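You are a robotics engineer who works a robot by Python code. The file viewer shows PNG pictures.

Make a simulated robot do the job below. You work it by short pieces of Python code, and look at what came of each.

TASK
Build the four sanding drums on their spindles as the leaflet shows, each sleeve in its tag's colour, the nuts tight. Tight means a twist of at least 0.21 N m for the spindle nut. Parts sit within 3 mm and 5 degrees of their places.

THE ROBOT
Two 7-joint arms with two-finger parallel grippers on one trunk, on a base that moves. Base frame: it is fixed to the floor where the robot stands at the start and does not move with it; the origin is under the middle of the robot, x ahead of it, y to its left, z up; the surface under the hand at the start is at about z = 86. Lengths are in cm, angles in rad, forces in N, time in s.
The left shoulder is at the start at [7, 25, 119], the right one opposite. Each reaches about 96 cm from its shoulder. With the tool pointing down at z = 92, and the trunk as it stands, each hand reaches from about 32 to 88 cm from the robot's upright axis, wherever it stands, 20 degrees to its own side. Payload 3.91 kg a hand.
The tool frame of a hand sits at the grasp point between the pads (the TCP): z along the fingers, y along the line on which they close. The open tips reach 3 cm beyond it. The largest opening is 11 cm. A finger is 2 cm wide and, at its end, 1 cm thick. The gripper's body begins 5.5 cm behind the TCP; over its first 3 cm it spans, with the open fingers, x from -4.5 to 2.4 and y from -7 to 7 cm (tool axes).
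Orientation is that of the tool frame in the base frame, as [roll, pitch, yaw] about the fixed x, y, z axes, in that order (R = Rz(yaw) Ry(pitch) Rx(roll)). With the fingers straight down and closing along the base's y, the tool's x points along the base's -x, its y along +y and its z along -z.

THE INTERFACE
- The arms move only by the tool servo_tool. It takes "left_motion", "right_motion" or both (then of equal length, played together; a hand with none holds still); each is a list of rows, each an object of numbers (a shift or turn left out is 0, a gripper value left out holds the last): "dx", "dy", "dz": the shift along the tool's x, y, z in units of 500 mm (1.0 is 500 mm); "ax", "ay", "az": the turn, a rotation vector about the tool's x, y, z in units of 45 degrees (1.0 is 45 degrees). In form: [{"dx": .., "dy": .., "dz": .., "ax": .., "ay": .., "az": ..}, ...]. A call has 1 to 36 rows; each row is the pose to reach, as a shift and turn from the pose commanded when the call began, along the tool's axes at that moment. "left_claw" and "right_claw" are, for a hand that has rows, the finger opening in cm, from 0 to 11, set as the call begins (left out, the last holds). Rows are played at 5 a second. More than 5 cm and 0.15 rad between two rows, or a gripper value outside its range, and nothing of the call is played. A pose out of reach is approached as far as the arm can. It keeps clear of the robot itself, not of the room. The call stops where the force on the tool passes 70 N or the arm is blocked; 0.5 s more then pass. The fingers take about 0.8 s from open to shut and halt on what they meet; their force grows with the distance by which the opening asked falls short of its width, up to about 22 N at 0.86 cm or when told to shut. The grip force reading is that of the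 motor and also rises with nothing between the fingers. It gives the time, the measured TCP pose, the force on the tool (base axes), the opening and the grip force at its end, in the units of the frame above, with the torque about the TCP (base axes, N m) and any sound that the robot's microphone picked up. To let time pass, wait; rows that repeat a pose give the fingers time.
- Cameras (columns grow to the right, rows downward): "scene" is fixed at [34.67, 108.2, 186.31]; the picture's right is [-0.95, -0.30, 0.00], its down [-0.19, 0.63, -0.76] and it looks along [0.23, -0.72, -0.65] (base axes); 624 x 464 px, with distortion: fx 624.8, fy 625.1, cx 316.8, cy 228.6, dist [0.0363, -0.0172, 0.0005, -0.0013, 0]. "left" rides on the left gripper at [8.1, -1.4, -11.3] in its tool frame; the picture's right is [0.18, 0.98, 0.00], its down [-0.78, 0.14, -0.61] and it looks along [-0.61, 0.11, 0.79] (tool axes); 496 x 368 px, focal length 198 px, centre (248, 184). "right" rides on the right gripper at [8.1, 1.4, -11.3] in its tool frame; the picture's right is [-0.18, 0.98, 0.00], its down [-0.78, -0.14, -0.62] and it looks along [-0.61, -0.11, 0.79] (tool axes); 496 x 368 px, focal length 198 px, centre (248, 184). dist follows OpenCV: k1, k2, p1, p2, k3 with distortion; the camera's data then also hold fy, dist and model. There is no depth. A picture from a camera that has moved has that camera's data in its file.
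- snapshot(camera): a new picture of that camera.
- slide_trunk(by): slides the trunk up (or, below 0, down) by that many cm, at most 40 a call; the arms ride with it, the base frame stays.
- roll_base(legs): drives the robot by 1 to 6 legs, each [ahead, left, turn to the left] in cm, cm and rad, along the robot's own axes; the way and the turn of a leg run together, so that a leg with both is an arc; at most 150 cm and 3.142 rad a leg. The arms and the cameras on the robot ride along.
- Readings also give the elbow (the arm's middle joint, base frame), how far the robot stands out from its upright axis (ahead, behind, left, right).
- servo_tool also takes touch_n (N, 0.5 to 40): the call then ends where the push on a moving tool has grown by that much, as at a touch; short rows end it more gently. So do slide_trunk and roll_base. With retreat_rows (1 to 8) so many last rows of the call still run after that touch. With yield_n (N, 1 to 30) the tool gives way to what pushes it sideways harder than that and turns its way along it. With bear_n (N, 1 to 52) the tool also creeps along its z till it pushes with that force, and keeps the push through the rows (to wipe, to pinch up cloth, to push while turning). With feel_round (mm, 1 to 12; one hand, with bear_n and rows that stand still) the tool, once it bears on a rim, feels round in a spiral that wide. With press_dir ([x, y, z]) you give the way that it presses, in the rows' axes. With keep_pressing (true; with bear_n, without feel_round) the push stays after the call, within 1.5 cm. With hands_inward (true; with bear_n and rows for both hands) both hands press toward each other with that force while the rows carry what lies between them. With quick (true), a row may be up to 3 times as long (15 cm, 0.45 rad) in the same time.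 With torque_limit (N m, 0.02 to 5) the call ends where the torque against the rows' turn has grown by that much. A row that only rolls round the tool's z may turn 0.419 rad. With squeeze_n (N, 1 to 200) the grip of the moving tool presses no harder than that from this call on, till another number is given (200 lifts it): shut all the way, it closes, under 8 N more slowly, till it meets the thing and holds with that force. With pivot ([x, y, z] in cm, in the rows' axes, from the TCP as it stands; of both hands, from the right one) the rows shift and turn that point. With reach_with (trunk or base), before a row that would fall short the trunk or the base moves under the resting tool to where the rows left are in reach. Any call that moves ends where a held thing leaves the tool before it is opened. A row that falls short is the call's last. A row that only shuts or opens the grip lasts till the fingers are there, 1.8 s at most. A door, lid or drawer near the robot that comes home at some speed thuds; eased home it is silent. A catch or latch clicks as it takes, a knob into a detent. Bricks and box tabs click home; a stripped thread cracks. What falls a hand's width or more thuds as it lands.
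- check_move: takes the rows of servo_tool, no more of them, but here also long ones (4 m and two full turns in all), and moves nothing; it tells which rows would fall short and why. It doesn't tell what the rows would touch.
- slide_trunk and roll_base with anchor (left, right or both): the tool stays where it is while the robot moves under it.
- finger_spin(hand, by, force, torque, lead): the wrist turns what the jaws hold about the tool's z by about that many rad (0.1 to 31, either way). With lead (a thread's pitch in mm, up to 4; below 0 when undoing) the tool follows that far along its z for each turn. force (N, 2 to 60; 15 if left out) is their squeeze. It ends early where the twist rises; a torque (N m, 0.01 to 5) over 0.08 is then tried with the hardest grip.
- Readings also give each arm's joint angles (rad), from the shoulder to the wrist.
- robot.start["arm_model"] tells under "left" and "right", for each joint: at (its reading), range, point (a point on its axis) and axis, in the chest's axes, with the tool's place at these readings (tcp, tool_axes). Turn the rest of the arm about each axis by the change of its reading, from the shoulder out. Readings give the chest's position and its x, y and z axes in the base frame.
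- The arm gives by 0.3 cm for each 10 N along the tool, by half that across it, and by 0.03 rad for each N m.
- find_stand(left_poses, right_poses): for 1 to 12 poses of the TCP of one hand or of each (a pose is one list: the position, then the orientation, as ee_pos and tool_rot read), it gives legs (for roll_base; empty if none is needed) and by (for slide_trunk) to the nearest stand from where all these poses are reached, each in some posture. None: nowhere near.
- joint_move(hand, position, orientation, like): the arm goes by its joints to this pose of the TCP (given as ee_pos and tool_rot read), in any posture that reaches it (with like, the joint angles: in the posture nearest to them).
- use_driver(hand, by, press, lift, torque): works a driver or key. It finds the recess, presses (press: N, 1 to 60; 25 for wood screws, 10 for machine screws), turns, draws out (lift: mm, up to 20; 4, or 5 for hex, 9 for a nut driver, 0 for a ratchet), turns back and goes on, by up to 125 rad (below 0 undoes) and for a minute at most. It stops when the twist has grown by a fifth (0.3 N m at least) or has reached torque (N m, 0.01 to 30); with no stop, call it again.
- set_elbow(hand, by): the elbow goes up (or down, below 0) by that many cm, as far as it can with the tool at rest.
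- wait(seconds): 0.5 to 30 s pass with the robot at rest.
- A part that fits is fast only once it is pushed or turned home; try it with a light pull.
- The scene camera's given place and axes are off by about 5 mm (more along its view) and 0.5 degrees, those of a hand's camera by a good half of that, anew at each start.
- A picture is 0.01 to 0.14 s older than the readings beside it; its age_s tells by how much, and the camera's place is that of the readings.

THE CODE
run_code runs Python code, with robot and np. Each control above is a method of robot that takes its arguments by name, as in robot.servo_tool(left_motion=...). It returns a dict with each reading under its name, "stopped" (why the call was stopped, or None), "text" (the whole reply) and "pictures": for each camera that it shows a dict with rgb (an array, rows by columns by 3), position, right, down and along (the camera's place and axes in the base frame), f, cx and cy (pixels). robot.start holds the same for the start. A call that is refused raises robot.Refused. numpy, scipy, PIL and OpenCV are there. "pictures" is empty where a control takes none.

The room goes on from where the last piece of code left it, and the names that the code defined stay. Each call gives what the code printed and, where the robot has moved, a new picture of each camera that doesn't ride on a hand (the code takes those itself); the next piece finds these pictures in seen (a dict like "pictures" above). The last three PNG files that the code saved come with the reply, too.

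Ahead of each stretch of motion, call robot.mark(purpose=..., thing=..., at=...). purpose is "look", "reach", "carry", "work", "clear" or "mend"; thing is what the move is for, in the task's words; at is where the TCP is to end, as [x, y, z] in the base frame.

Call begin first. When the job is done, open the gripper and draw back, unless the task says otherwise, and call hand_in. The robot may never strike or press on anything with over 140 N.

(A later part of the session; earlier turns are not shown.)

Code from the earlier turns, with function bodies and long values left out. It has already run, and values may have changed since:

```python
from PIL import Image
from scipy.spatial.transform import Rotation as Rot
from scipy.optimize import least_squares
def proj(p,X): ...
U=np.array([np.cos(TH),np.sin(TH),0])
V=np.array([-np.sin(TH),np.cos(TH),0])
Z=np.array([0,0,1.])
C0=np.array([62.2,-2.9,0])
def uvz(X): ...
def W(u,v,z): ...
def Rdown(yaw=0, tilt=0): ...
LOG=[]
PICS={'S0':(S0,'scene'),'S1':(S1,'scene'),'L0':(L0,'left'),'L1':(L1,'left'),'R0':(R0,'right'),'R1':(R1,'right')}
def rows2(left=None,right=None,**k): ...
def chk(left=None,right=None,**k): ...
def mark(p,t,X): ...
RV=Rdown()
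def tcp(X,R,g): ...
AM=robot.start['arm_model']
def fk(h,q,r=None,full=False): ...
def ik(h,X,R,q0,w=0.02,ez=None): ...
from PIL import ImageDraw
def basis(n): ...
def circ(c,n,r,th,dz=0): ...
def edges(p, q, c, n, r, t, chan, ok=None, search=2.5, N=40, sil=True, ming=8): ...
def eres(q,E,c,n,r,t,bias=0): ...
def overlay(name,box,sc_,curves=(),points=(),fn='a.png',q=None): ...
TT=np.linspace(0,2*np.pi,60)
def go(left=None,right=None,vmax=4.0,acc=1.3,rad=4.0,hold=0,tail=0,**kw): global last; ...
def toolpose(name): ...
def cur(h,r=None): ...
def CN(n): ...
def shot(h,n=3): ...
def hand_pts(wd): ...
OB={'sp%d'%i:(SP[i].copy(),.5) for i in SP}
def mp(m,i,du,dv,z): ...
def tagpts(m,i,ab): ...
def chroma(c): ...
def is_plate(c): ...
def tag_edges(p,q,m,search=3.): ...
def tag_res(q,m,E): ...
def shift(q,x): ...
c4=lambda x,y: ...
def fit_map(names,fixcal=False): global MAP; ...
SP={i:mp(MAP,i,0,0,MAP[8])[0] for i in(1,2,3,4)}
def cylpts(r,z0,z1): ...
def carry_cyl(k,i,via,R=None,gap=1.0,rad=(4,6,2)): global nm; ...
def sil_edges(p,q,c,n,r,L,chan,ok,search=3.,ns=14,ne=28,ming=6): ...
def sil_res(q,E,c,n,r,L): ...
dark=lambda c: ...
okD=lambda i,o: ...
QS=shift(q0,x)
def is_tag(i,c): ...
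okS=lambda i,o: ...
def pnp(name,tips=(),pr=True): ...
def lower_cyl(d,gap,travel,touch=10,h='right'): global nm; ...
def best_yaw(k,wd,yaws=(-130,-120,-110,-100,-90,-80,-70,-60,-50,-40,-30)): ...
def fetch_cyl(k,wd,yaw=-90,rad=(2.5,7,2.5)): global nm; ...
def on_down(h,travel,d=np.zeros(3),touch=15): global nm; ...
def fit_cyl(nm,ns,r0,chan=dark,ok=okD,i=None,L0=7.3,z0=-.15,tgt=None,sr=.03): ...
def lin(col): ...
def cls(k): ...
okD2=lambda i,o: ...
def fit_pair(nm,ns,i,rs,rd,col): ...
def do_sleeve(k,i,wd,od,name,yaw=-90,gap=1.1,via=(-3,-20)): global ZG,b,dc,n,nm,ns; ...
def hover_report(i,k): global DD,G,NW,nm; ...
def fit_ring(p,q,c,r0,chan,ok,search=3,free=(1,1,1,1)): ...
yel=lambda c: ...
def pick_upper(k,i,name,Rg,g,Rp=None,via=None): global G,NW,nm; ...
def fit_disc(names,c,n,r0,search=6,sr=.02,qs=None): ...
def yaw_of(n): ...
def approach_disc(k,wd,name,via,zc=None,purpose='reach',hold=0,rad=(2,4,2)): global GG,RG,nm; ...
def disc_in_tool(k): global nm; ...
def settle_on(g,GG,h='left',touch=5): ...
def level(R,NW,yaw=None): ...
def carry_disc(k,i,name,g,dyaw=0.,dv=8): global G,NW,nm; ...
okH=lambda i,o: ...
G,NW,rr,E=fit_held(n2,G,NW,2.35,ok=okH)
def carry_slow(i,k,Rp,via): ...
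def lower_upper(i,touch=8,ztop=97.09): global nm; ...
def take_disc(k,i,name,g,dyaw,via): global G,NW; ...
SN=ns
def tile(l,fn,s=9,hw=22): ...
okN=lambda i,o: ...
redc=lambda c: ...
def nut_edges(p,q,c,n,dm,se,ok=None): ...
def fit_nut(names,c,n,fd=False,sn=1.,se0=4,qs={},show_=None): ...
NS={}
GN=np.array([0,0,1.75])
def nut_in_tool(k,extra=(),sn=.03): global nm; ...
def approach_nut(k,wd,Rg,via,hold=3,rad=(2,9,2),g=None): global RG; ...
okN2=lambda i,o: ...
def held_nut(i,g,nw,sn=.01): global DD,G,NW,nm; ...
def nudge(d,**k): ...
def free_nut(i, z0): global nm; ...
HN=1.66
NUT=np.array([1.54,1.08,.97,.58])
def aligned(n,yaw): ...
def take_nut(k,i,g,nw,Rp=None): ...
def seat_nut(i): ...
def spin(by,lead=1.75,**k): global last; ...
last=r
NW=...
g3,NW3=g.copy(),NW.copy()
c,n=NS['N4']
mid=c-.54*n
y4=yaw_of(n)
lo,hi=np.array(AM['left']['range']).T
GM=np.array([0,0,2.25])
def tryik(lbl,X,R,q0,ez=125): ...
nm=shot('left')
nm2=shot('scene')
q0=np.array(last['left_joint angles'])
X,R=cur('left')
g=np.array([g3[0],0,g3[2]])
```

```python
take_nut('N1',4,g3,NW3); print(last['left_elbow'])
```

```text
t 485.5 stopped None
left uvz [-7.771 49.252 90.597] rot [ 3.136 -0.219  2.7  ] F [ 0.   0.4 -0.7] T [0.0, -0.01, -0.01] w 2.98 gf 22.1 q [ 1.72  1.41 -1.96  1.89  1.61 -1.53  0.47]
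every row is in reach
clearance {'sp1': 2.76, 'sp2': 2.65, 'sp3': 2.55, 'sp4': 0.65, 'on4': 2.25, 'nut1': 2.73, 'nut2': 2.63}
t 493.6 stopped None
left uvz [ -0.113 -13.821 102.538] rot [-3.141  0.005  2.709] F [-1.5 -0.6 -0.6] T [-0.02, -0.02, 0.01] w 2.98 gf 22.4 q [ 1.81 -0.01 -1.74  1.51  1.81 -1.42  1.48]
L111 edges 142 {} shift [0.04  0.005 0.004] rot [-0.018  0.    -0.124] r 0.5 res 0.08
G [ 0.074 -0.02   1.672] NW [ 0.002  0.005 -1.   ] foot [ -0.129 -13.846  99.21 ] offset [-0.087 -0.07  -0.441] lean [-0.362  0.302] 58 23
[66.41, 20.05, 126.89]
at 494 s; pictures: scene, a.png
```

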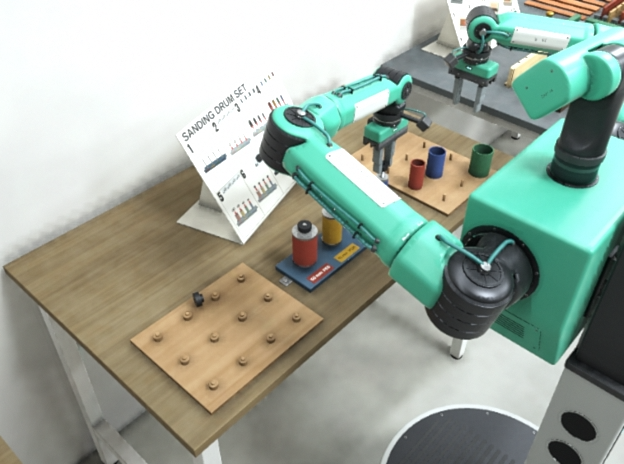

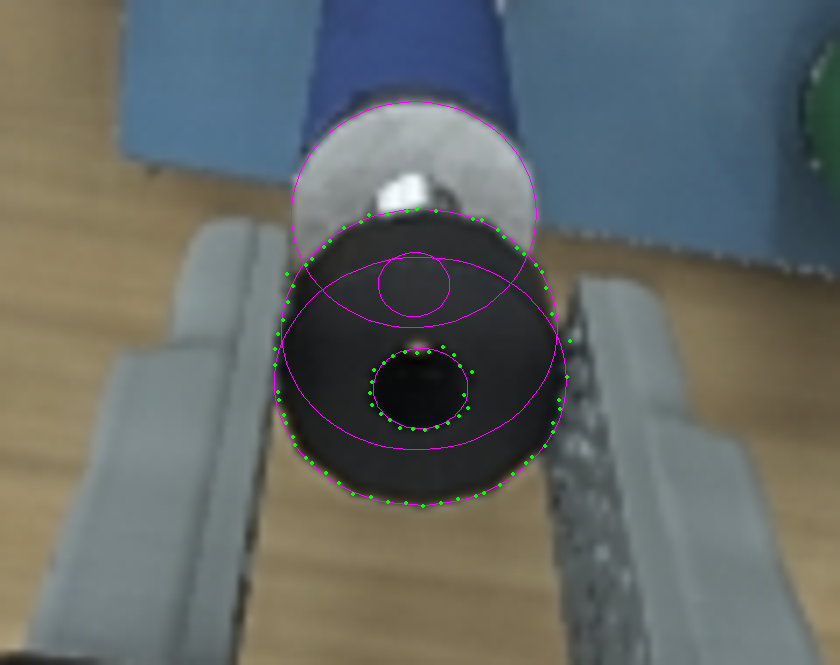

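```python
ok=seat_nut(4); print(ok,last['left_elbow'])
```

```text
t 494.1 stopped None
left uvz [ -0.038 -13.774 102.406] rot [3.14  0.008 2.708] F [1.2 0.2 2.4] T [0.01, 0.01, -0.04] w 2.98 gf 21.7 q [ 1.81 -0.01 -1.74  1.51  1.81 -1.42  1.48]
L112 edges 142 {} shift [-0.121 -0.068  0.115] rot [-0.03   0.028 -0.035] r 0.5 res 0.08
G [ 0.077 -0.01   1.68 ] NW [ 0.002  0.006 -1.   ] foot [ -0.207 -13.859  99.18 ] offset [-0.01  -0.056 -0.412] lean [-0.575  0.286] 60 24
t 495.3 stopped stopped in row 4 (left hand): the force on the tool changed by as much as was asked; the commanded pose now lies on the row's line, as far along as the tool got
left uvz [  0.021 -13.99  102.49 ] rot [3.139 0.007 2.707] F [ 0.3 -0.2  0.6] T [-0.01, -0.01, -0.04] w 2.98 gf 21.8 q [ 1.81 -0.01 -1.74  1.5   1.81 -1.42  1.48]
L113 edges 141 {} shift [-0.122  0.042  0.022] rot [-0.033  0.038  0.03 ] r 0.5 res 0.07
G [ 0.071 -0.006  1.693] NW [ 0.002  0.006 -1.   ] foot [ -0.146 -13.956  99.158] offset [-0.07   0.041 -0.39 ] lean [-0.517  0.213] 62 23
False [66.17, 20.1, 126.71]
at 495 s; pictures: scene, a.png
```

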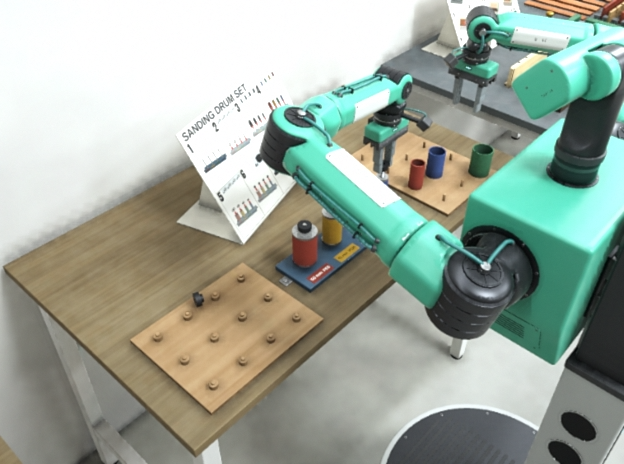

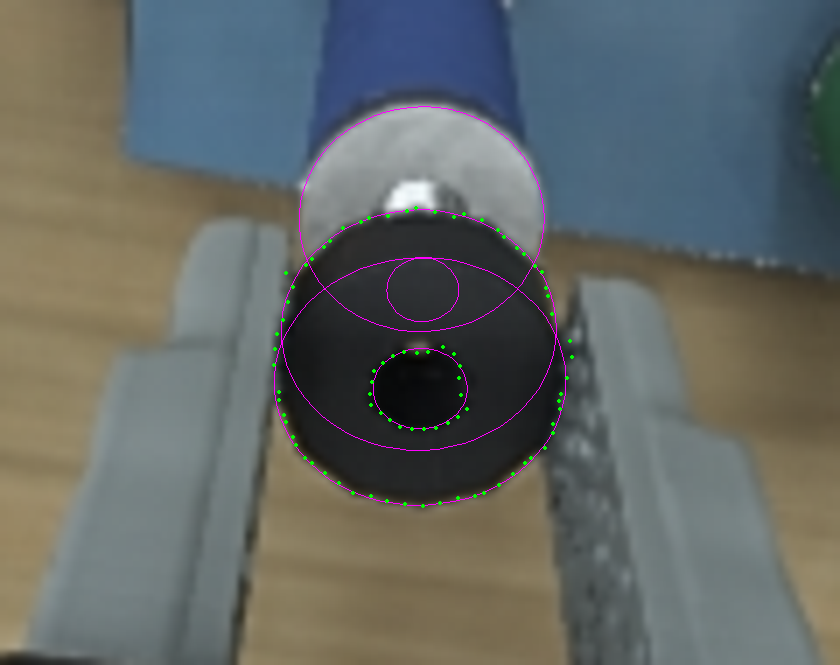

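```python
print(last['text'])
for r in LOG[-4:]: print(r['time'],r['left_ee_pos'],r['left_contact_force'],r['chest position'])
for r in LOG:
    if r['stopped'] and r['time']>280: print(r['time'],r['stopped'][:30],r['left_ee_pos'],r['left_contact_force'])
held_nut(4,G,NW)
Image.fromarray(PICS[nm][0]['rgb']).resize((992,736),Image.LANCZOS).save('b.png')
nr=shot('right'); Image.fromarray(PICS[nr][0]['rgb']).resize((992,736),Image.LANCZOS).save('c.png')
```

```text
time: 495.3
left_ee_pos: [56.32, -15.57, 102.54]
left_tool_rot: [3.141, 0.006, 2.707]
left_contact_force: [0.2, -0.3, 0.6]
left_torque: [-0.01, -0.01, -0.04]
left_grip_width: 2.98
left_gripper_force: 21.8
left_joint angles: [1.81, -0.012, -1.738, 1.504, 1.812, -1.421, 1.478]
left_elbow: [66.17, 20.1, 126.71]
right_ee_pos: [40.57, -41.65, 107.68]
right_tool_rot: [-3.14, -0.004, 1.134]
right_contact_force: [-1.1, 0.1, 0.9]
right_torque: [-0.01, 0.0, -0.03]
right_grip_width: 5.06
right_gripper_force: 0.1
right_joint angles: [2.119, 1.34, -1.943, 1.958, -1.398, 1.672, -0.965]
right_elbow: [3.73, -45.75, 122.91]
left joints allow a turn about the tool's z of: [4.363, -1.571]
trunk travel left (down, up): [-61.2, 32.8]
robot x, y, heading: [14.88, 18.77, -0.436]
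stands out: [56.3, 29.0, 30.8, 71.4]
chest position: [15.56, 18.62, 117.57]
chest axes: [[0.9073, -0.4205, -0.0036], [0.4205, 0.9073, 0.0022], [0.0023, -0.0035, 1.0]]
stopped in row 4 (left hand): the force on the tool changed by as much as was asked; the commanded pose now lies on the row's line, as far along as the tool got
485.5 [75.98, 45.03, 90.62] [0.2, 0.4, -0.7] [15.56, 18.89, 117.71]
493.6 [56.41, -15.43, 102.55] [-1.6, 0.1, -0.6] [15.57, 18.63, 117.58]
494.1 [56.41, -15.49, 102.61] [1.2, -0.3, 2.4] [15.56, 18.64, 117.59]
495.3 [56.32, -15.57, 102.54] [0.2, -0.3, 0.6] [15.56, 18.62, 117.57]
284.7 stopped in row 11 (left hand): [60.65, -7.54, 99.66] [-2.4, -2.8, 0.6]
302.2 stopped in row 12 (left hand): [67.71, 9.6, 101.11] [-2.5, -3.4, 0.1]
383.1 the twist at the wrist rose to [67.78, 9.57, 100.78] [-0.5, 0.1, 0.0]
399.2 stopped in row 10 (left hand): [63.87, 1.3, 101.38] [-1.2, 0.5, -0.7]
477.3 the twist at the wrist rose to [63.97, 1.04, 101.11] [-0.4, 0.4, 0.2]
495.3 stopped in row 4 (left hand):  [56.32, -15.57, 102.54] [0.2, -0.3, 0.6]
L114 edges 141 {} shift [-0.123  0.044  0.015] rot [-0.029  0.036  0.027] r 0.5 res 0.06
G [ 0.065 -0.003  1.703] NW [ 0.002  0.005 -1.   ] foot [ -0.14  -13.951  99.142] offset [-0.076  0.036 -0.374] lean [-0.526  0.172] 61 23
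at 495 s; pictures: a.png, b.png, c.png
```

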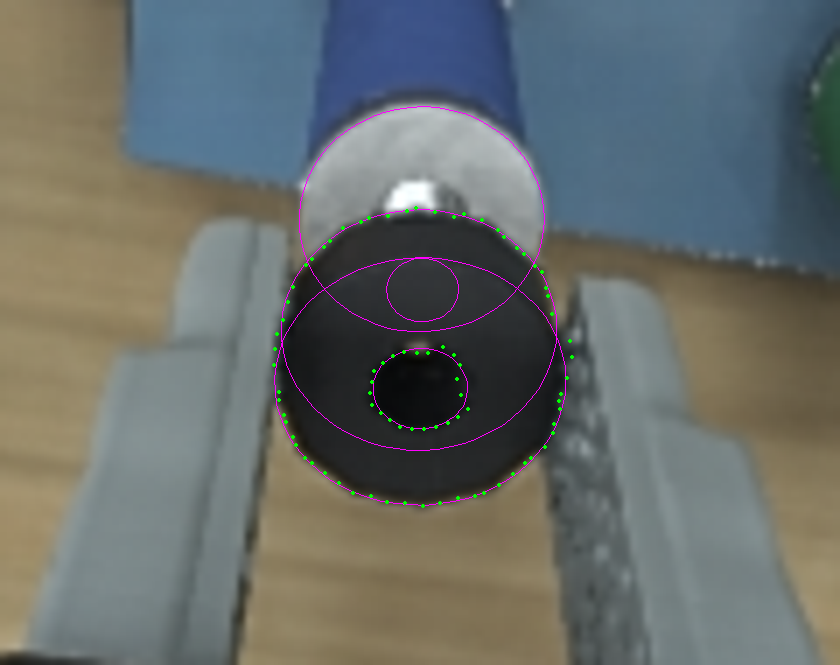

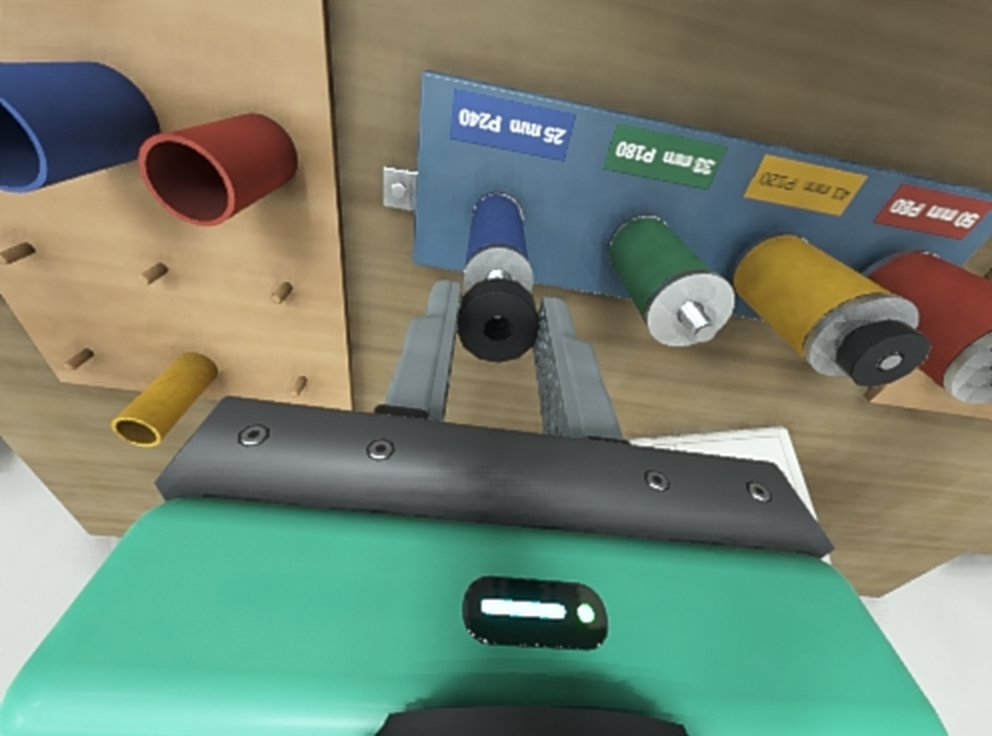

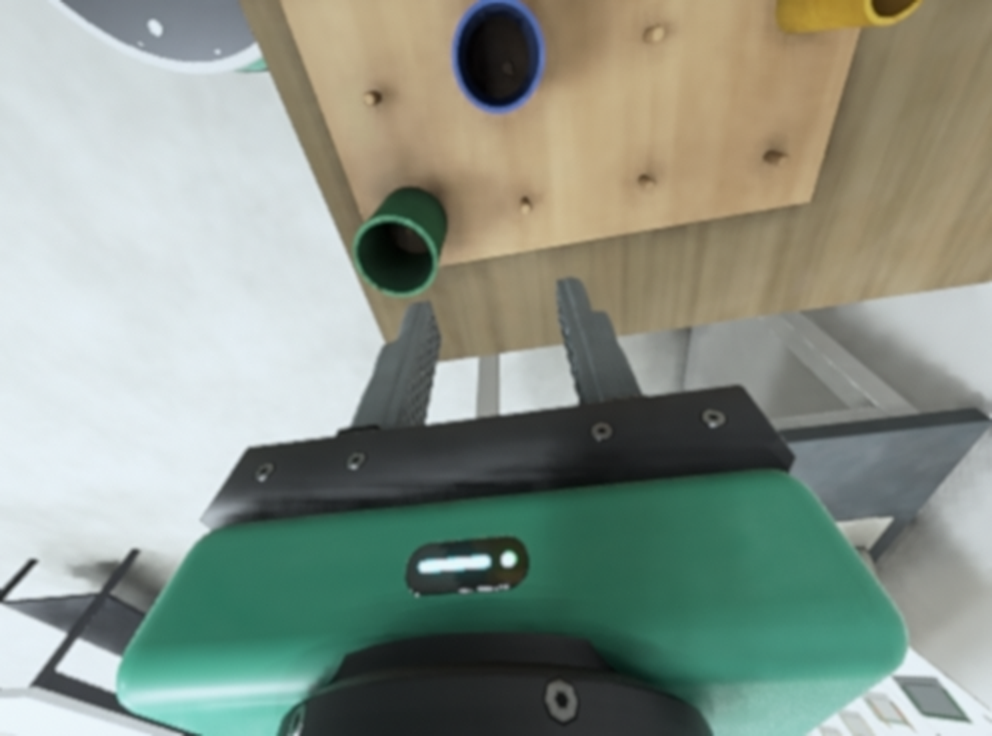

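```python
ns=shot('scene',8)
u0=proj(QS,SP[4])[0].astype(int); print(u0)
overlay(ns,(u0[0]-25,u0[1]-25,u0[0]+25,u0[1]+20),16,[],q=QS,fn='a.png')
print([ (k, uvz(toolpose(k)[0]).round(1).tolist()) for k in list(PICS)[-40:] if k[0]=='L'])
```

```text
[382 170]
[('L77', [-0.2, 5.0, 102.3]), ('L78', [0.0, 5.2, 99.6]), ('L80', [-9.9, 32.5, 91.4]), ('L81', [-9.9, 32.3, 89.9]), ('L82', [-9.9, 32.3, 89.9]), ('L83', [0.3, -13.1, 102.6]), ('L84', [0.1, -13.1, 99.5]), ('L85', [4.8, 43.2, 91.7]), ('L86', [4.9, 43.3, 90.0]), ('L87', [4.9, 43.2, 89.9]), ('L88', [0.4, -5.1, 102.6]), ('L89', [0.5, -4.9, 99.7]), ('L91', [7.0, 49.4, 93.5]), ('L92', [6.6, 49.2, 91.3]), ('L93', [-0.5, 13.6, 103.1]), ('L94', [-0.3, 13.7, 102.8]), ('L95', [-0.5, 13.6, 101.1]), ('L96', [-0.3, 13.7, 100.9]), ('L97', [-0.2, 13.7, 100.8]), ('L98', [5.3, 29.4, 92.4]), ('L99', [5.3, 29.4, 92.4]), ('L100', [5.6, 29.5, 90.7]), ('L101', [-0.3, 4.3, 102.7]), ('L102', [-0.1, 4.5, 102.5]), ('L103', [-0.2, 4.5, 101.4]), ('L104', [-0.1, 4.5, 101.0]), ('L105', [-0.2, 4.4, 101.1]), ('L106', [-7.0, 49.0, 92.2]), ('L107', [-7.0, 49.0, 92.2]), ('L108', [-7.8, 49.2, 90.5]), ('L109', [-7.8, 49.2, 90.5]), ('L111', [-0.1, -13.8, 102.5]), ('L112', [-0.0, -13.8, 102.4]), ('L113', [0.0, -14.0, 102.5]), ('L114', [0.0, -14.0, 102.5])]
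at 495 s; pictures: a.png
```

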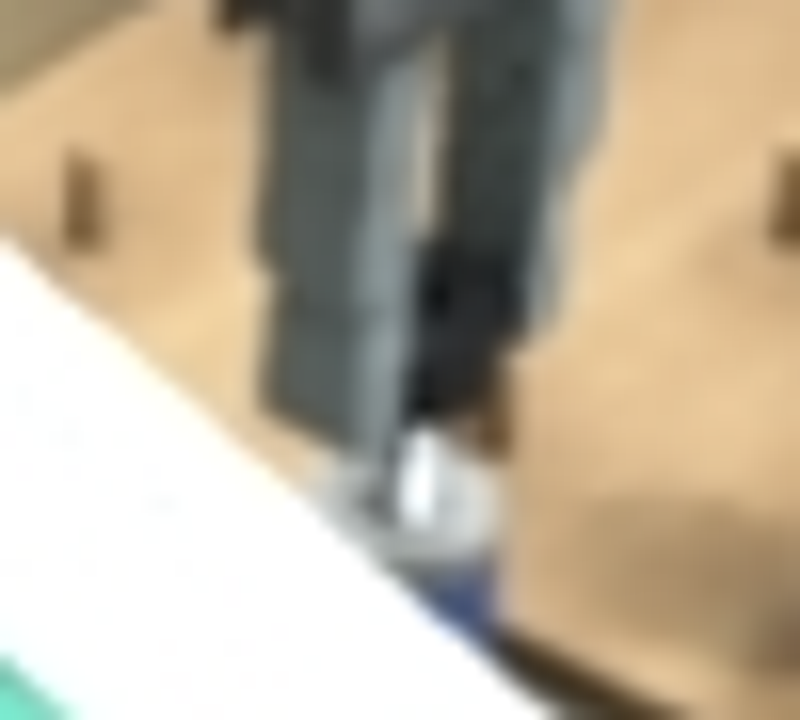

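```python
def tile(items,fn,h=22,sc=8,cols=4):
    ims=[]
    for k,X,cv in items:
        try: q=pnp(k)[0]
        except Exception as e: q=CN(k)
        u0=proj(q,X)[0].astype(int)
        overlay(k,(u0[0]-h,u0[1]-h,u0[0]+h,u0[1]+h),sc,cv,q=q,fn=fn); im=Image.open(fn).copy(); ImageDraw.Draw(im).text((3,3),k,fill=(255,255,0)); ims.append(im)
    w=ims[0].width; im=Image.new('RGB',(w*min(cols,len(ims)),w*((len(ims)+cols-1)//cols)))
    for j,a_ in enumerate(ims): im.paste(a_,(w*(j%cols),w*(j//cols)))
    im.save(fn)
def spc(i): return [circ(SP[i],Z,.42,TT)]
tile([(k,SP[i],spc(i)) for k,i in [('L83',4),('L84',4),('L88',3),('L89',3),('L88',4),('L89',4),('L114',3),('L114',2)]],'a.png')
tile([(k,SP[i],spc(i)) for k,i in [('L93',1),('L94',1),('L95',1),('L101',2),('L102',2),('L103',2),('L111',4),('L114',4)]],'b.png',h=30,sc=6)
for r in LOG:
    if 292<r['time']<303 or 389<r['time']<400: print(r['time'],r['stopped'] and r['stopped'][:30],r['left_ee_pos'],r['left_contact_force'],r['left_grip_width'])
```

```text
L83 edges 18 {} shift [-0.108  0.033 -0.008] rot [ 0.011  0.012 -0.002] r 0.5 res 0.1
L84 edges 25 {} shift [-0.103  0.026 -0.002] rot [ 0.007  0.012 -0.011] r 0.5 res 0.09
L88 edges 144 {} shift [ 0.029 -0.032 -0.175] rot [-0.029  0.008  0.019] r 0.5 res 0.06
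L89 edges 144 {} shift [ 0.016 -0.006 -0.091] rot [-0.036  0.013 -0.065] r 0.5 res 0.06
L88 edges 144 {} shift [ 0.029 -0.032 -0.175] rot [-0.029  0.008  0.019] r 0.5 res 0.06
L89 edges 144 {} shift [ 0.016 -0.006 -0.091] rot [-0.036  0.013 -0.065] r 0.5 res 0.06
L114 edges 141 {} shift [-0.123  0.044  0.015] rot [-0.029  0.036  0.027] r 0.5 res 0.06
L114 edges 141 {} shift [-0.123  0.044  0.015] rot [-0.029  0.036  0.027] r 0.5 res 0.06
L93 edges 122 {} shift [-0.121 -0.058  0.055] rot [-0.038  0.034  0.016] r 0.5 res 0.07
L94 edges 120 {} shift [-0.156 -0.046  0.042] rot [-0.018  0.027 -0.057] r 0.5 res 0.08
L95 edges 116 {} shift [ 0.031  0.065 -0.016] rot [ 0.008 -0.009 -0.012] r 0.5 res 0.06
L101 edges 144 {} shift [-0.101  0.07   0.053] rot [-0.008  0.02   0.017] r 0.5 res 0.05
L102 edges 144 {} shift [-0.123 -0.004  0.073] rot [-0.037  0.035 -0.015] r 0.5 res 0.06
L103 edges 144 {} shift [-0.097 -0.024  0.019] rot [-0.001  0.015 -0.095] r 0.5 res 0.06
L111 edges 142 {} shift [0.04  0.005 0.004] rot [-0.018  0.    -0.124] r 0.5 res 0.08
L114 edges 141 {} shift [-0.123  0.044  0.015] rot [-0.029  0.036  0.027] r 0.5 res 0.06
292.1 None [88.92, 38.99, 91.35] [0.0, -0.1, -0.4] 5.39
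292.9 None [88.96, 39.03, 91.35] [0.3, 0.1, 0.7] 3.08
298.5 None [67.41, 9.61, 103.08] [-0.3, -0.4, -0.9] 3.08
299.3 None [67.68, 9.63, 102.89] [0.4, -0.3, 1.1] 3.08
302.2 stopped in row 12 (left hand): [67.71, 9.6, 101.11] [-2.5, -3.4, 0.1] 3.08
389.6 None [79.85, 21.49, 90.46] [-0.4, 0.0, 0.2] 4.84
390.6 None [79.83, 21.5, 90.5] [0.4, -0.7, 0.5] 3.09
395.9 None [63.8, 1.22, 102.83] [0.7, 0.4, 1.6] 3.09
396.7 None [64.0, 1.3, 102.56] [-0.7, 0.8, 0.8] 3.09
399.2 stopped in row 10 (left hand): [63.87, 1.3, 101.38] [-1.2, 0.5, -0.7] 3.09
at 495 s; pictures: a.png, b.png
```

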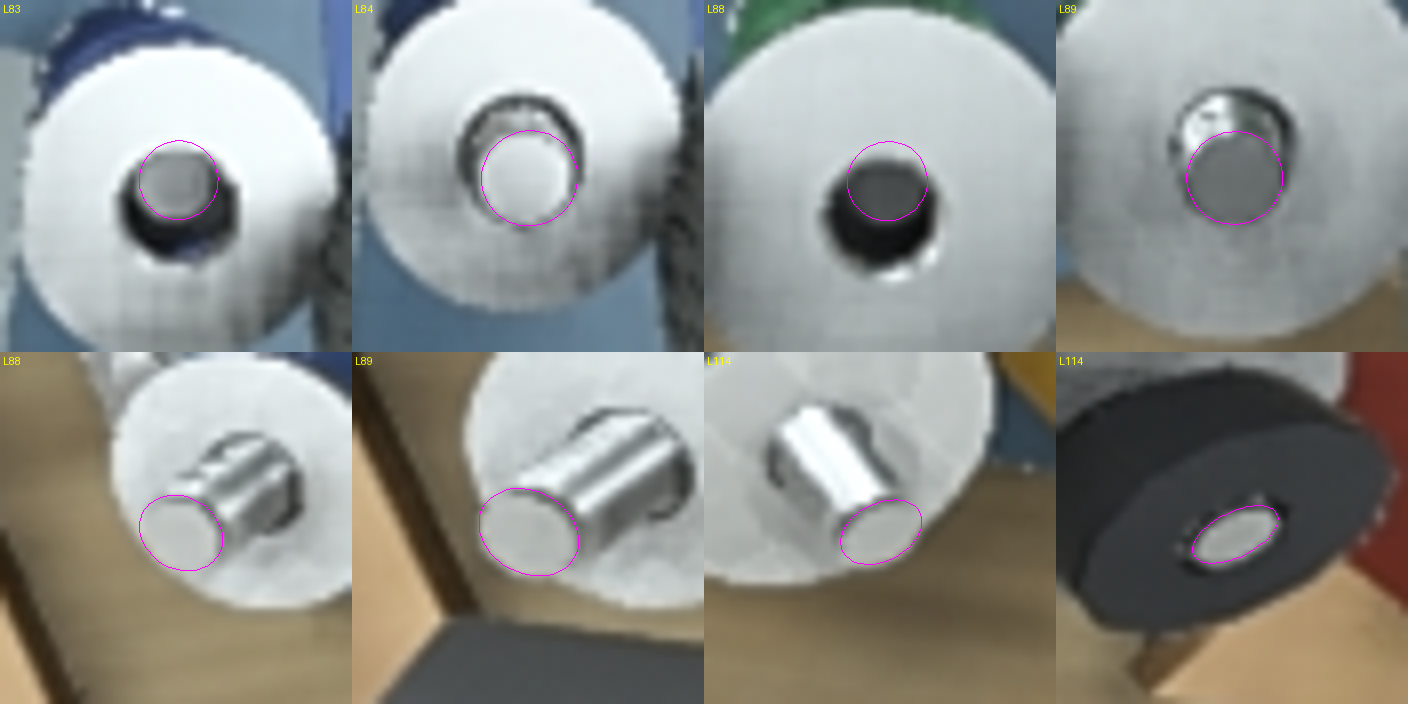

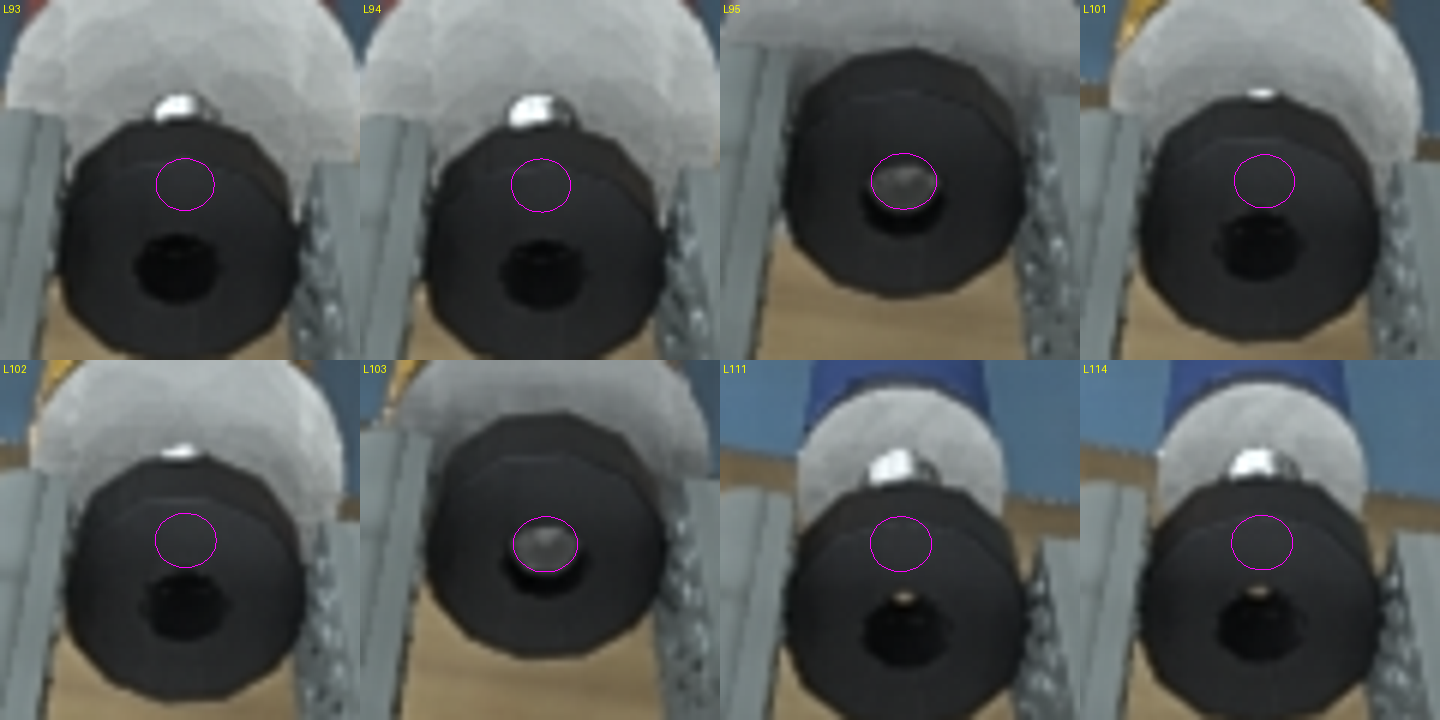

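```python
def poly_fit(k,g0,show_=None,Rn=1.54,verbose=True):
    # 12-gon head, in the tool frame, depth free
    p=PICS[k][0]; q=CN(k); X,R=toolpose(k); n=-R[:,2]; c=X+R@g0
    Eh=sil_edges(p,q,c,n,NUT[0],NUT[1],dark,okN2,3,ns=4,ne=60)
    P=Eh[:,1:3]
    from scipy.spatial import ConvexHull
    def hull(x):
        th=x[3]+np.arange(12)*np.pi/6; ring=np.c_[Rn*np.cos(th),Rn*np.sin(th),0*th]
        Rt=Rot.from_rotvec([x[4],x[5],0]).as_matrix()
        Vt=x[:3]+np.vstack([ring,ring+[0,0,x[6]]])@Rt.T
        uv=proj(q,X+Vt@R.T); return ConvexHull(uv),uv
    def res(x):
        H,uv=hull(x); return np.r_[((P@H.equations[:,:2].T+H.equations[:,2]).max(1)-.1)/.15,x[4:6]/.01,(x[6]-NUT[1])/.01]
    best=min((least_squares(res,np.r_[g0,ph,0,0,NUT[1]],loss='soft_l1') for ph in np.linspace(0,np.pi/6,5)[:-1]),key=lambda s:s.cost)
    x=best.x; J=best.jac; sd=np.sqrt(np.diag(np.linalg.inv(J.T@J)))
    if verbose: print(k,'G',x[:3].round(3),'ph',np.degrees(x[3]%(np.pi/6)).round(1),'sd',sd[:3].round(3),'res',np.median(abs(best.fun))*.15,len(P),'w',PICS[k][0]['read']['left_grip_width'])
    return x
for k in ['L93','L94','L95','L101','L102','L103','L111','L112','L113','L114']:
    try: poly_fit(k,np.array([0.,0,1.7]))
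    except Exception as e: print(k,e)
def tile2(ks,box,sc,fn,cols=3):
    ims=[]
    for k in ks:
        im=Image.fromarray((255*(PICS[k][0]['rgb']/255.)**.6).astype(np.uint8)).crop(box); im=im.resize((im.width*sc,im.height*sc),Image.BICUBIC); ImageDraw.Draw(im).text((3,3),k,fill=(255,0,0)); ims.append(im)
    w,h=ims[0].size; im=Image.new('RGB',(w*min(cols,len(ims)),h*((len(ims)+cols-1)//cols)))
    for j,a_ in enumerate(ims): im.paste(a_,(w*(j%cols),h*(j//cols)))
    im.save(fn)
tile2(['L94','L102','L114','L95','L103','L109'],(210,125,290,195),6,'a.png')
```

```text
L93 G [-0.073  0.001  1.607] ph 25.7 sd [0.02  0.007 0.022] res 0.08389301365878353 117 w 3.08
L94 G [-0.065  0.009  1.601] ph 27.1 sd [0.023 0.007 0.023] res 0.08429483860167863 115 w 3.08
L95 G [-0.012 -0.002  1.562] ph 25.8 sd [0.014 0.007 0.019] res 0.09426674031215612 110 w 3.08
L101 G [ 0.085 -0.014  1.881] ph 0.6 sd [0.011 0.005 0.015] res 0.07887174064425154 118 w 3.09
L102 G [ 0.103 -0.011  1.848] ph 1.0 sd [0.014 0.006 0.019] res 0.08619093605152842 118 w 3.09
L103 G [ 0.121 -0.01   1.853] ph 1.1 sd [0.016 0.006 0.022] res 0.08791611524295605 108 w 3.09
L111 G [0.15  0.004 1.595] ph 19.6 sd [0.012 0.007 0.016] res 0.08164175857294823 116 w 2.98
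L112 G [0.146 0.001 1.596] ph 19.3 sd [0.012 0.007 0.016] res 0.09309574125538803 118 w 2.98
L113 G [0.144 0.005 1.602] ph 19.2 sd [0.012 0.007 0.015] res 0.09153636182859373 117 w 2.98
L114 G [0.143 0.005 1.602] ph 19.1 sd [0.012 0.007 0.015] res 0.08618574809528072 117 w 2.98
at 495 s; pictures: a.png
```

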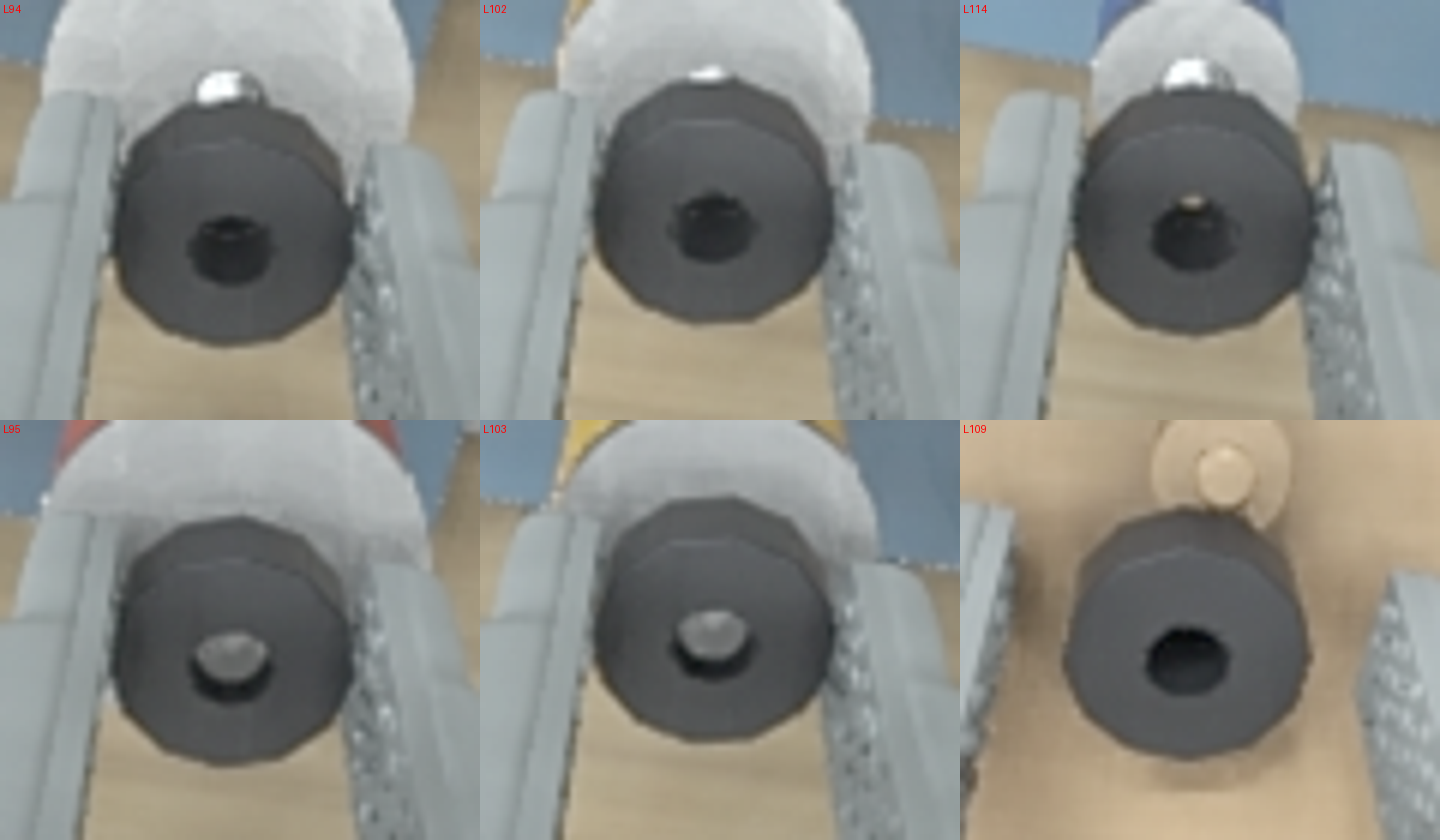

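```python
from scipy.spatial import ConvexHull
def poly_fit2(k,g0,n0=(0,0,-1.),Rn=1.54,fn=None,p=None):
    p=PICS[k][0]; q=CN(k); X,R=toolpose(k); a,b_,n0=basis(np.array(n0,float))
    def frame(x):
        n=n0+a*x[4]+b_*x[5]; n/=np.linalg.norm(n); e1=a-n*(a@n); e1/=np.linalg.norm(e1); return e1,np.cross(n,e1),n
    def rings(x):
        e1,e2,n=frame(x); th=x[3]+np.arange(12)*np.pi/6; ring=x[:3]+Rn*(np.outer(np.cos(th),e1)+np.outer(np.sin(th),e2))
        return proj(q,X+ring@R.T),proj(q,X+(ring-n*NUT[1])@R.T)
    def dist(P,uv):
        H=ConvexHull(uv); return (P@H.equations[:,:2].T+H.equations[:,2]).max(1)
    x=np.r_[g0,0,0,0]
    for it,se in enumerate((3,2,1.5)):
        c=X+R@x[:3]; n=R@frame(x)[2]
        P=sil_edges(p,q,c,n,NUT[0],NUT[1],dark,okN2,se,ns=4,ne=60)[:,1:3]
        Ho=edges(p,q,c,n,.5,0,dark,lambda i,o:o.mean()>i.mean()+10,2,N=36,sil=False,ming=2)
        def res(x):
            t,b=rings(x)
            return np.r_[(dist(P,np.vstack([t,b]))-.1)/.15,(eres(q,Ho,X+R@x[:3],R@frame(x)[2],x[6] if len(x)>6 else .52,0))/.3,x[4:6]/.2]
        st=[np.r_[x[:3],ph,x[4:6],.52] for ph in (np.linspace(0,np.pi/6,5)[:-1] if it==0 else [x[3]])]
        best=min((least_squares(res,s,loss='soft_l1') for s in st),key=lambda s:s.cost); x=best.x
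    n=frame(x)[2]; print(k,'G',x[:3].round(3),'n',n.round(3),'bore r',x[6].round(3),len(P),len(Ho),'cost',round(best.cost,1))
    return x[:3],n
for k in ['L93','L94','L101','L102','L109','L111','L112','L113','L114']:
    try: poly_fit2(k,np.array([0.05,0,1.7]))
    except Exception as e: print(k,e)
```

```text
L93 G [-0.04  -0.012  1.56 ] n [-0.001  0.001 -1.   ] bore r 0.518 115 36 cost 79.2
L94 G [-0.039 -0.011  1.555] n [-0.003  0.005 -1.   ] bore r 0.523 111 36 cost 80.2
L101 G [ 0.084 -0.015  1.867] n [-0.011 -0.004 -1.   ] bore r 0.514 117 35 cost 80.6
L102 G [ 0.089 -0.013  1.848] n [-0.02   0.008 -1.   ] bore r 0.515 115 35 cost 90.7
L109 G [ 0.105 -0.095  1.517] n [ 0.004  0.012 -1.   ] bore r 0.509 102 36 cost 90.9
L111 G [0.149 0.003 1.58 ] n [ 0.016  0.025 -1.   ] bore r 0.52 114 35 cost 81.0
L112 G [0.144 0.002 1.586] n [ 0.016  0.023 -1.   ] bore r 0.518 116 35 cost 80.3
L113 G [ 0.138 -0.002  1.592] n [ 0.013  0.017 -1.   ] bore r 0.515 116 36 cost 108.4
L114 G [0.137 0.001 1.593] n [ 0.013  0.021 -1.   ] bore r 0.518 116 36 cost 96.9
at 495 s; pictures: none, as the robot has not moved
```

```python
r=robot.wait(seconds=1); print(r['text'])
q=np.array(last['left_joint angles']); X,Rt,ps,_=fk('left',q,full=True); print([uvz(p).round(0) for p in ps], uvz(np.array(last['chest position'])))
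Image.fromarray(PICS[ns][0]['rgb']).crop((230,60,624,380)).resize((1182,960),Image.LANCZOS).save('a.png')
```

```text
time: 496.3
left_ee_pos: [56.35, -15.6, 102.54]
left_tool_rot: [3.141, 0.006, 2.707]
left_contact_force: [-0.4, 0.2, 0.2]
left_mean force: [-0.16, -0.06, -0.04]
left_torque: [-0.01, 0.0, 0.01]
left_grip_width: 2.98
left_gripper_force: 22.8
left_joint angles: [1.81, -0.012, -1.738, 1.503, 1.812, -1.421, 1.478]
left_elbow: [66.17, 20.1, 126.71]
right_ee_pos: [40.57, -41.64, 107.69]
right_tool_rot: [3.141, -0.004, 1.134]
right_contact_force: [-0.2, 0.6, -0.4]
right_mean force: [-0.14, 0.07, 0.12]
right_torque: [0.0, 0.02, 0.0]
right_grip_width: 5.06
right_gripper_force: 0.2
right_joint angles: [2.119, 1.34, -1.943, 1.958, -1.4, 1.672, -0.965]
right_elbow: [3.73, -45.75, 122.91]
trunk travel left (down, up): [-61.2, 32.8]
robot x, y, heading: [14.88, 18.77, -0.436]
stands out: [56.3, 29.0, 30.8, 71.4]
chest position: [15.56, 18.63, 117.58]
chest axes: [[0.9073, -0.4204, -0.0036], [0.4204, 0.9073, 0.0021], [0.0024, -0.0035, 1.0]]
[array([-45.,  17., 118.]), array([-45.,  25., 118.]), array([-33.,  24., 121.]), array([ -6.,  22., 127.]), array([ -3.,  11., 126.]), array([ -0., -14., 122.]), array([ -0., -14., 116.])] [-51.365  -0.241 117.57 ]
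at 496 s; pictures: scene, a.png
```

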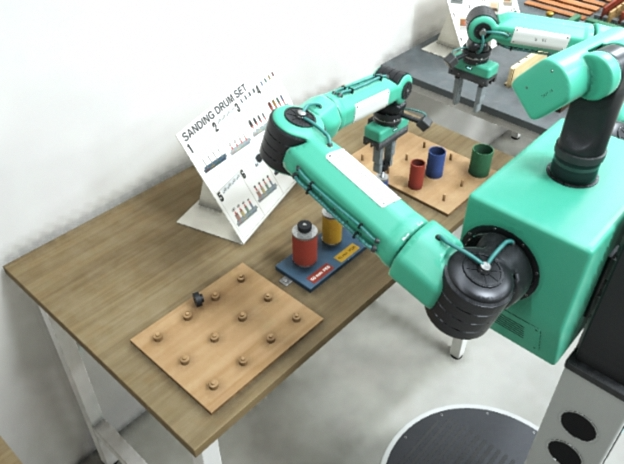

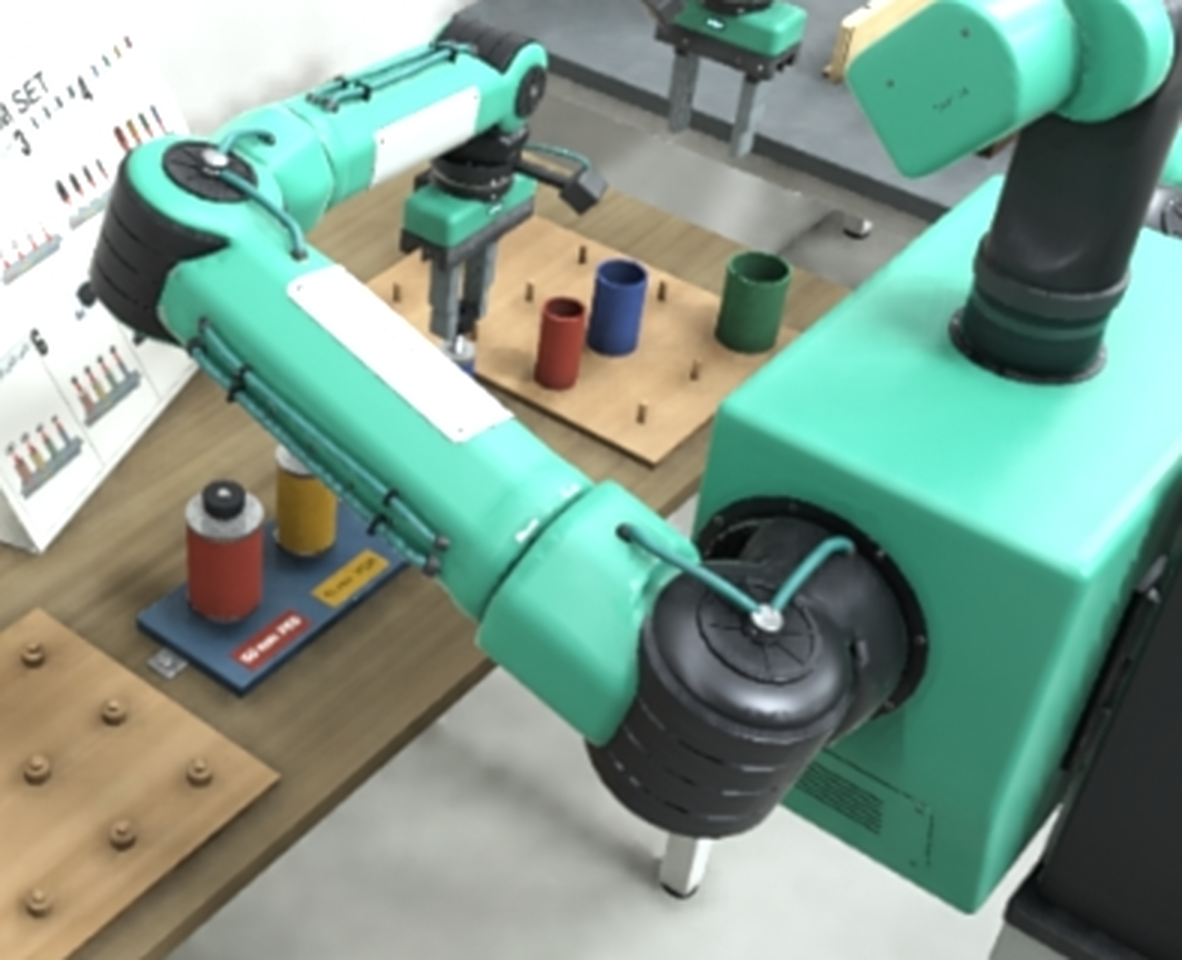

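```python
import io,contextlib
def quiet(f,*a,**k):
    with contextlib.redirect_stdout(io.StringIO()): return f(*a,**k)
def foot_off(k,i,g0=np.array([.05,0,1.7]),n0=(0,0,-1.)):
    g,n=quiet(poly_fit2,k,g0,n0); X,R=toolpose(k); q,xs,_=quiet(pnp,k); X=X+xs[:3]
    top=X+R@g; nw=R@n; ft=top-nw*HN
    print(k,'G',g.round(2),'n',n.round(3),'top-SP',uvz(C0+top-SP[i]),'foot-SP',uvz(C0+ft-SP[i]),'lean',np.degrees(uvz(C0+nw)[:2]).round(1)); return ft,nw,g,n
for k,i in [('L93',1),('L94',1),('L95',1),('L101',2),('L102',2),('L103',2),('L111',4),('L112',4),('L113',4),('L114',4)]:
    try: foot_off(k,i)
    except Exception as e: print(k,e)
print([uvz(SP[i]) for i in (1,2,3,4)])
# the tips of spindles 3 and 4, measured afresh in the pictures that show them
def tipfit(i,ks):
    vs=[(PICS[k][0],quiet(pnp,k)[0]) for k in ks]; x=np.r_[SP[i],.42]
    for k,(p,q) in zip(ks,vs):
        pass
for k in ['L95','L103']:
    X,R=toolpose(k); print(k,uvz(X))
```

```text
L93 G [-0.04 -0.01  1.56] n [-0.001  0.001 -1.   ] top-SP [-0.377 -0.173  2.829] foot-SP [-0.382 -0.178  1.169] lean [0.2 0.2]
L94 G [-0.04 -0.01  1.55] n [-0.003  0.005 -1.   ] top-SP [-0.147  0.02   2.521] foot-SP [-0.16   0.009  0.861] lean [0.4 0.4]
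L95 G [-0.01 -0.01  1.57] n [ 0.023  0.005 -1.   ] top-SP [-0.194 -0.031  0.741] foot-SP [-0.165 -0.052 -0.919] lean [-1.   0.7]
L101 G [ 0.08 -0.02  1.87] n [-0.011 -0.004 -1.   ] top-SP [-0.237 -0.12   2.104] foot-SP [-0.251 -0.118  0.444] lean [ 0.5 -0. ]
L102 G [ 0.09 -0.01  1.85] n [-0.02   0.008 -1.   ] top-SP [-0.125 -0.022  1.926] foot-SP [-0.158 -0.038  0.267] lean [1.1 0.5]
L103 G [ 0.11 -0.01  1.85] n [-0.02   0.018 -1.   ] top-SP [-0.211 -0.024  0.796] foot-SP [-0.235 -0.047 -0.863] lean [0.8 0.8]
L111 G [0.15 0.   1.58] n [ 0.016  0.025 -1.   ] top-SP [0.002 0.101 2.192] foot-SP [0.037 0.06  0.533] lean [-1.2  1.4]
L112 G [0.14 0.   1.59] n [ 0.016  0.023 -1.   ] top-SP [-0.075  0.076  2.165] foot-SP [-0.035  0.04   0.506] lean [-1.4  1.2]
L113 G [ 0.14 -0.    1.59] n [ 0.013  0.017 -1.   ] top-SP [-0.012 -0.031  2.151] foot-SP [ 0.021 -0.056  0.492] lean [-1.1  0.8]
L114 G [0.14 0.   1.59] n [ 0.013  0.021 -1.   ] top-SP [-0.012 -0.027  2.144] foot-SP [ 0.021 -0.058  0.484] lean [-1.1  1. ]
[array([-0.244, 13.653, 98.768]), array([-0.235,  4.464, 98.768]), array([-0.226, -4.726, 98.768]), array([ -0.216, -13.916,  98.768])]
L95 [ -0.474  13.583 101.097]
L103 [ -0.249   4.468 101.398]
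at 496 s; pictures: none, as the robot has not moved
```

```python
BIAS=-.20*U-.04*V
mark('carry','spindle nut',cur('left')[0]-.2*U-1.3*Z)
nudge(-.21*U+.02*V)
nm=shot('left'); ft,nw,G,NW=foot_off(nm,4); print('true offset',uvz(C0+ft-SP[4]-BIAS))
```

```text
t 496.9 stopped None
left uvz [ -0.136 -13.973 102.646] rot [3.139 0.009 2.708] F [ 0.1 -0.3 -0.7] T [0.04, 0.0, 0.0] w 2.98 gf 22.3 q [ 1.81 -0.01 -1.74  1.51  1.81 -1.42  1.48]
L117 G [ 0.14 -0.    1.59] n [ 0.016  0.02  -1.   ] top-SP [-0.184  0.015  2.156] foot-SP [-0.142 -0.013  0.496] lean [-1.4  1. ]
true offset [0.058 0.027 0.496]
at 497 s; pictures: scene
```

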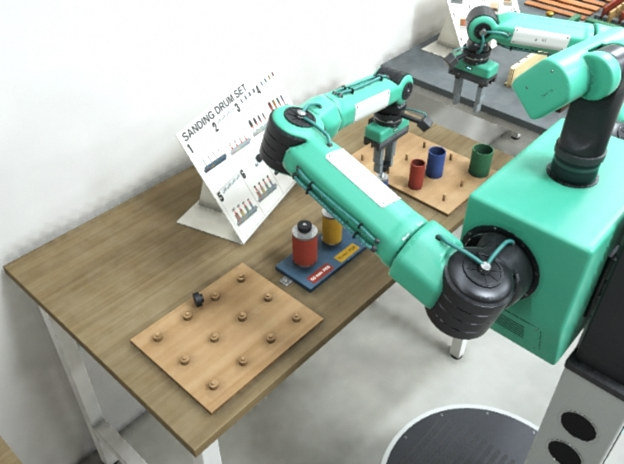

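```python
X,R=cur('left'); r=go(left=[(X-.05*U-.02*V-1.9*Z,R)],vmax=.2,acc=.2,touch_n=6)
nm=shot('left'); ft,nw,G,NW=foot_off(nm,4); print('true offset',uvz(C0+ft-SP[4]-BIAS),last['left_elbow'])
tile2(['L103',nm],(210,125,290,195),6,'a.png')
```

```text
t 499.5 stopped stopped in row 11 (left hand): the force on the tool changed by as much as was asked; the commanded pose now lies on the row's line, as far along as the tool got
left uvz [ -0.209 -13.981 101.171] rot [-3.141  0.009  2.706] F [ 1.4 -1.6  0.4] T [-0.06, 0.0, 0.01] w 2.97 gf 21.8 q [ 1.79 -0.01 -1.75  1.52  1.79 -1.4   1.49]
L118 G [ 0.14 -0.01  1.59] n [ 0.004  0.01  -1.   ] top-SP [-0.207 -0.049  0.777] foot-SP [-0.186 -0.065 -0.883] lean [-0.7  0.6]
true offset [ 0.014 -0.025 -0.883] [66.63, 20.2, 125.81]
at 500 s; pictures: scene, a.png
```

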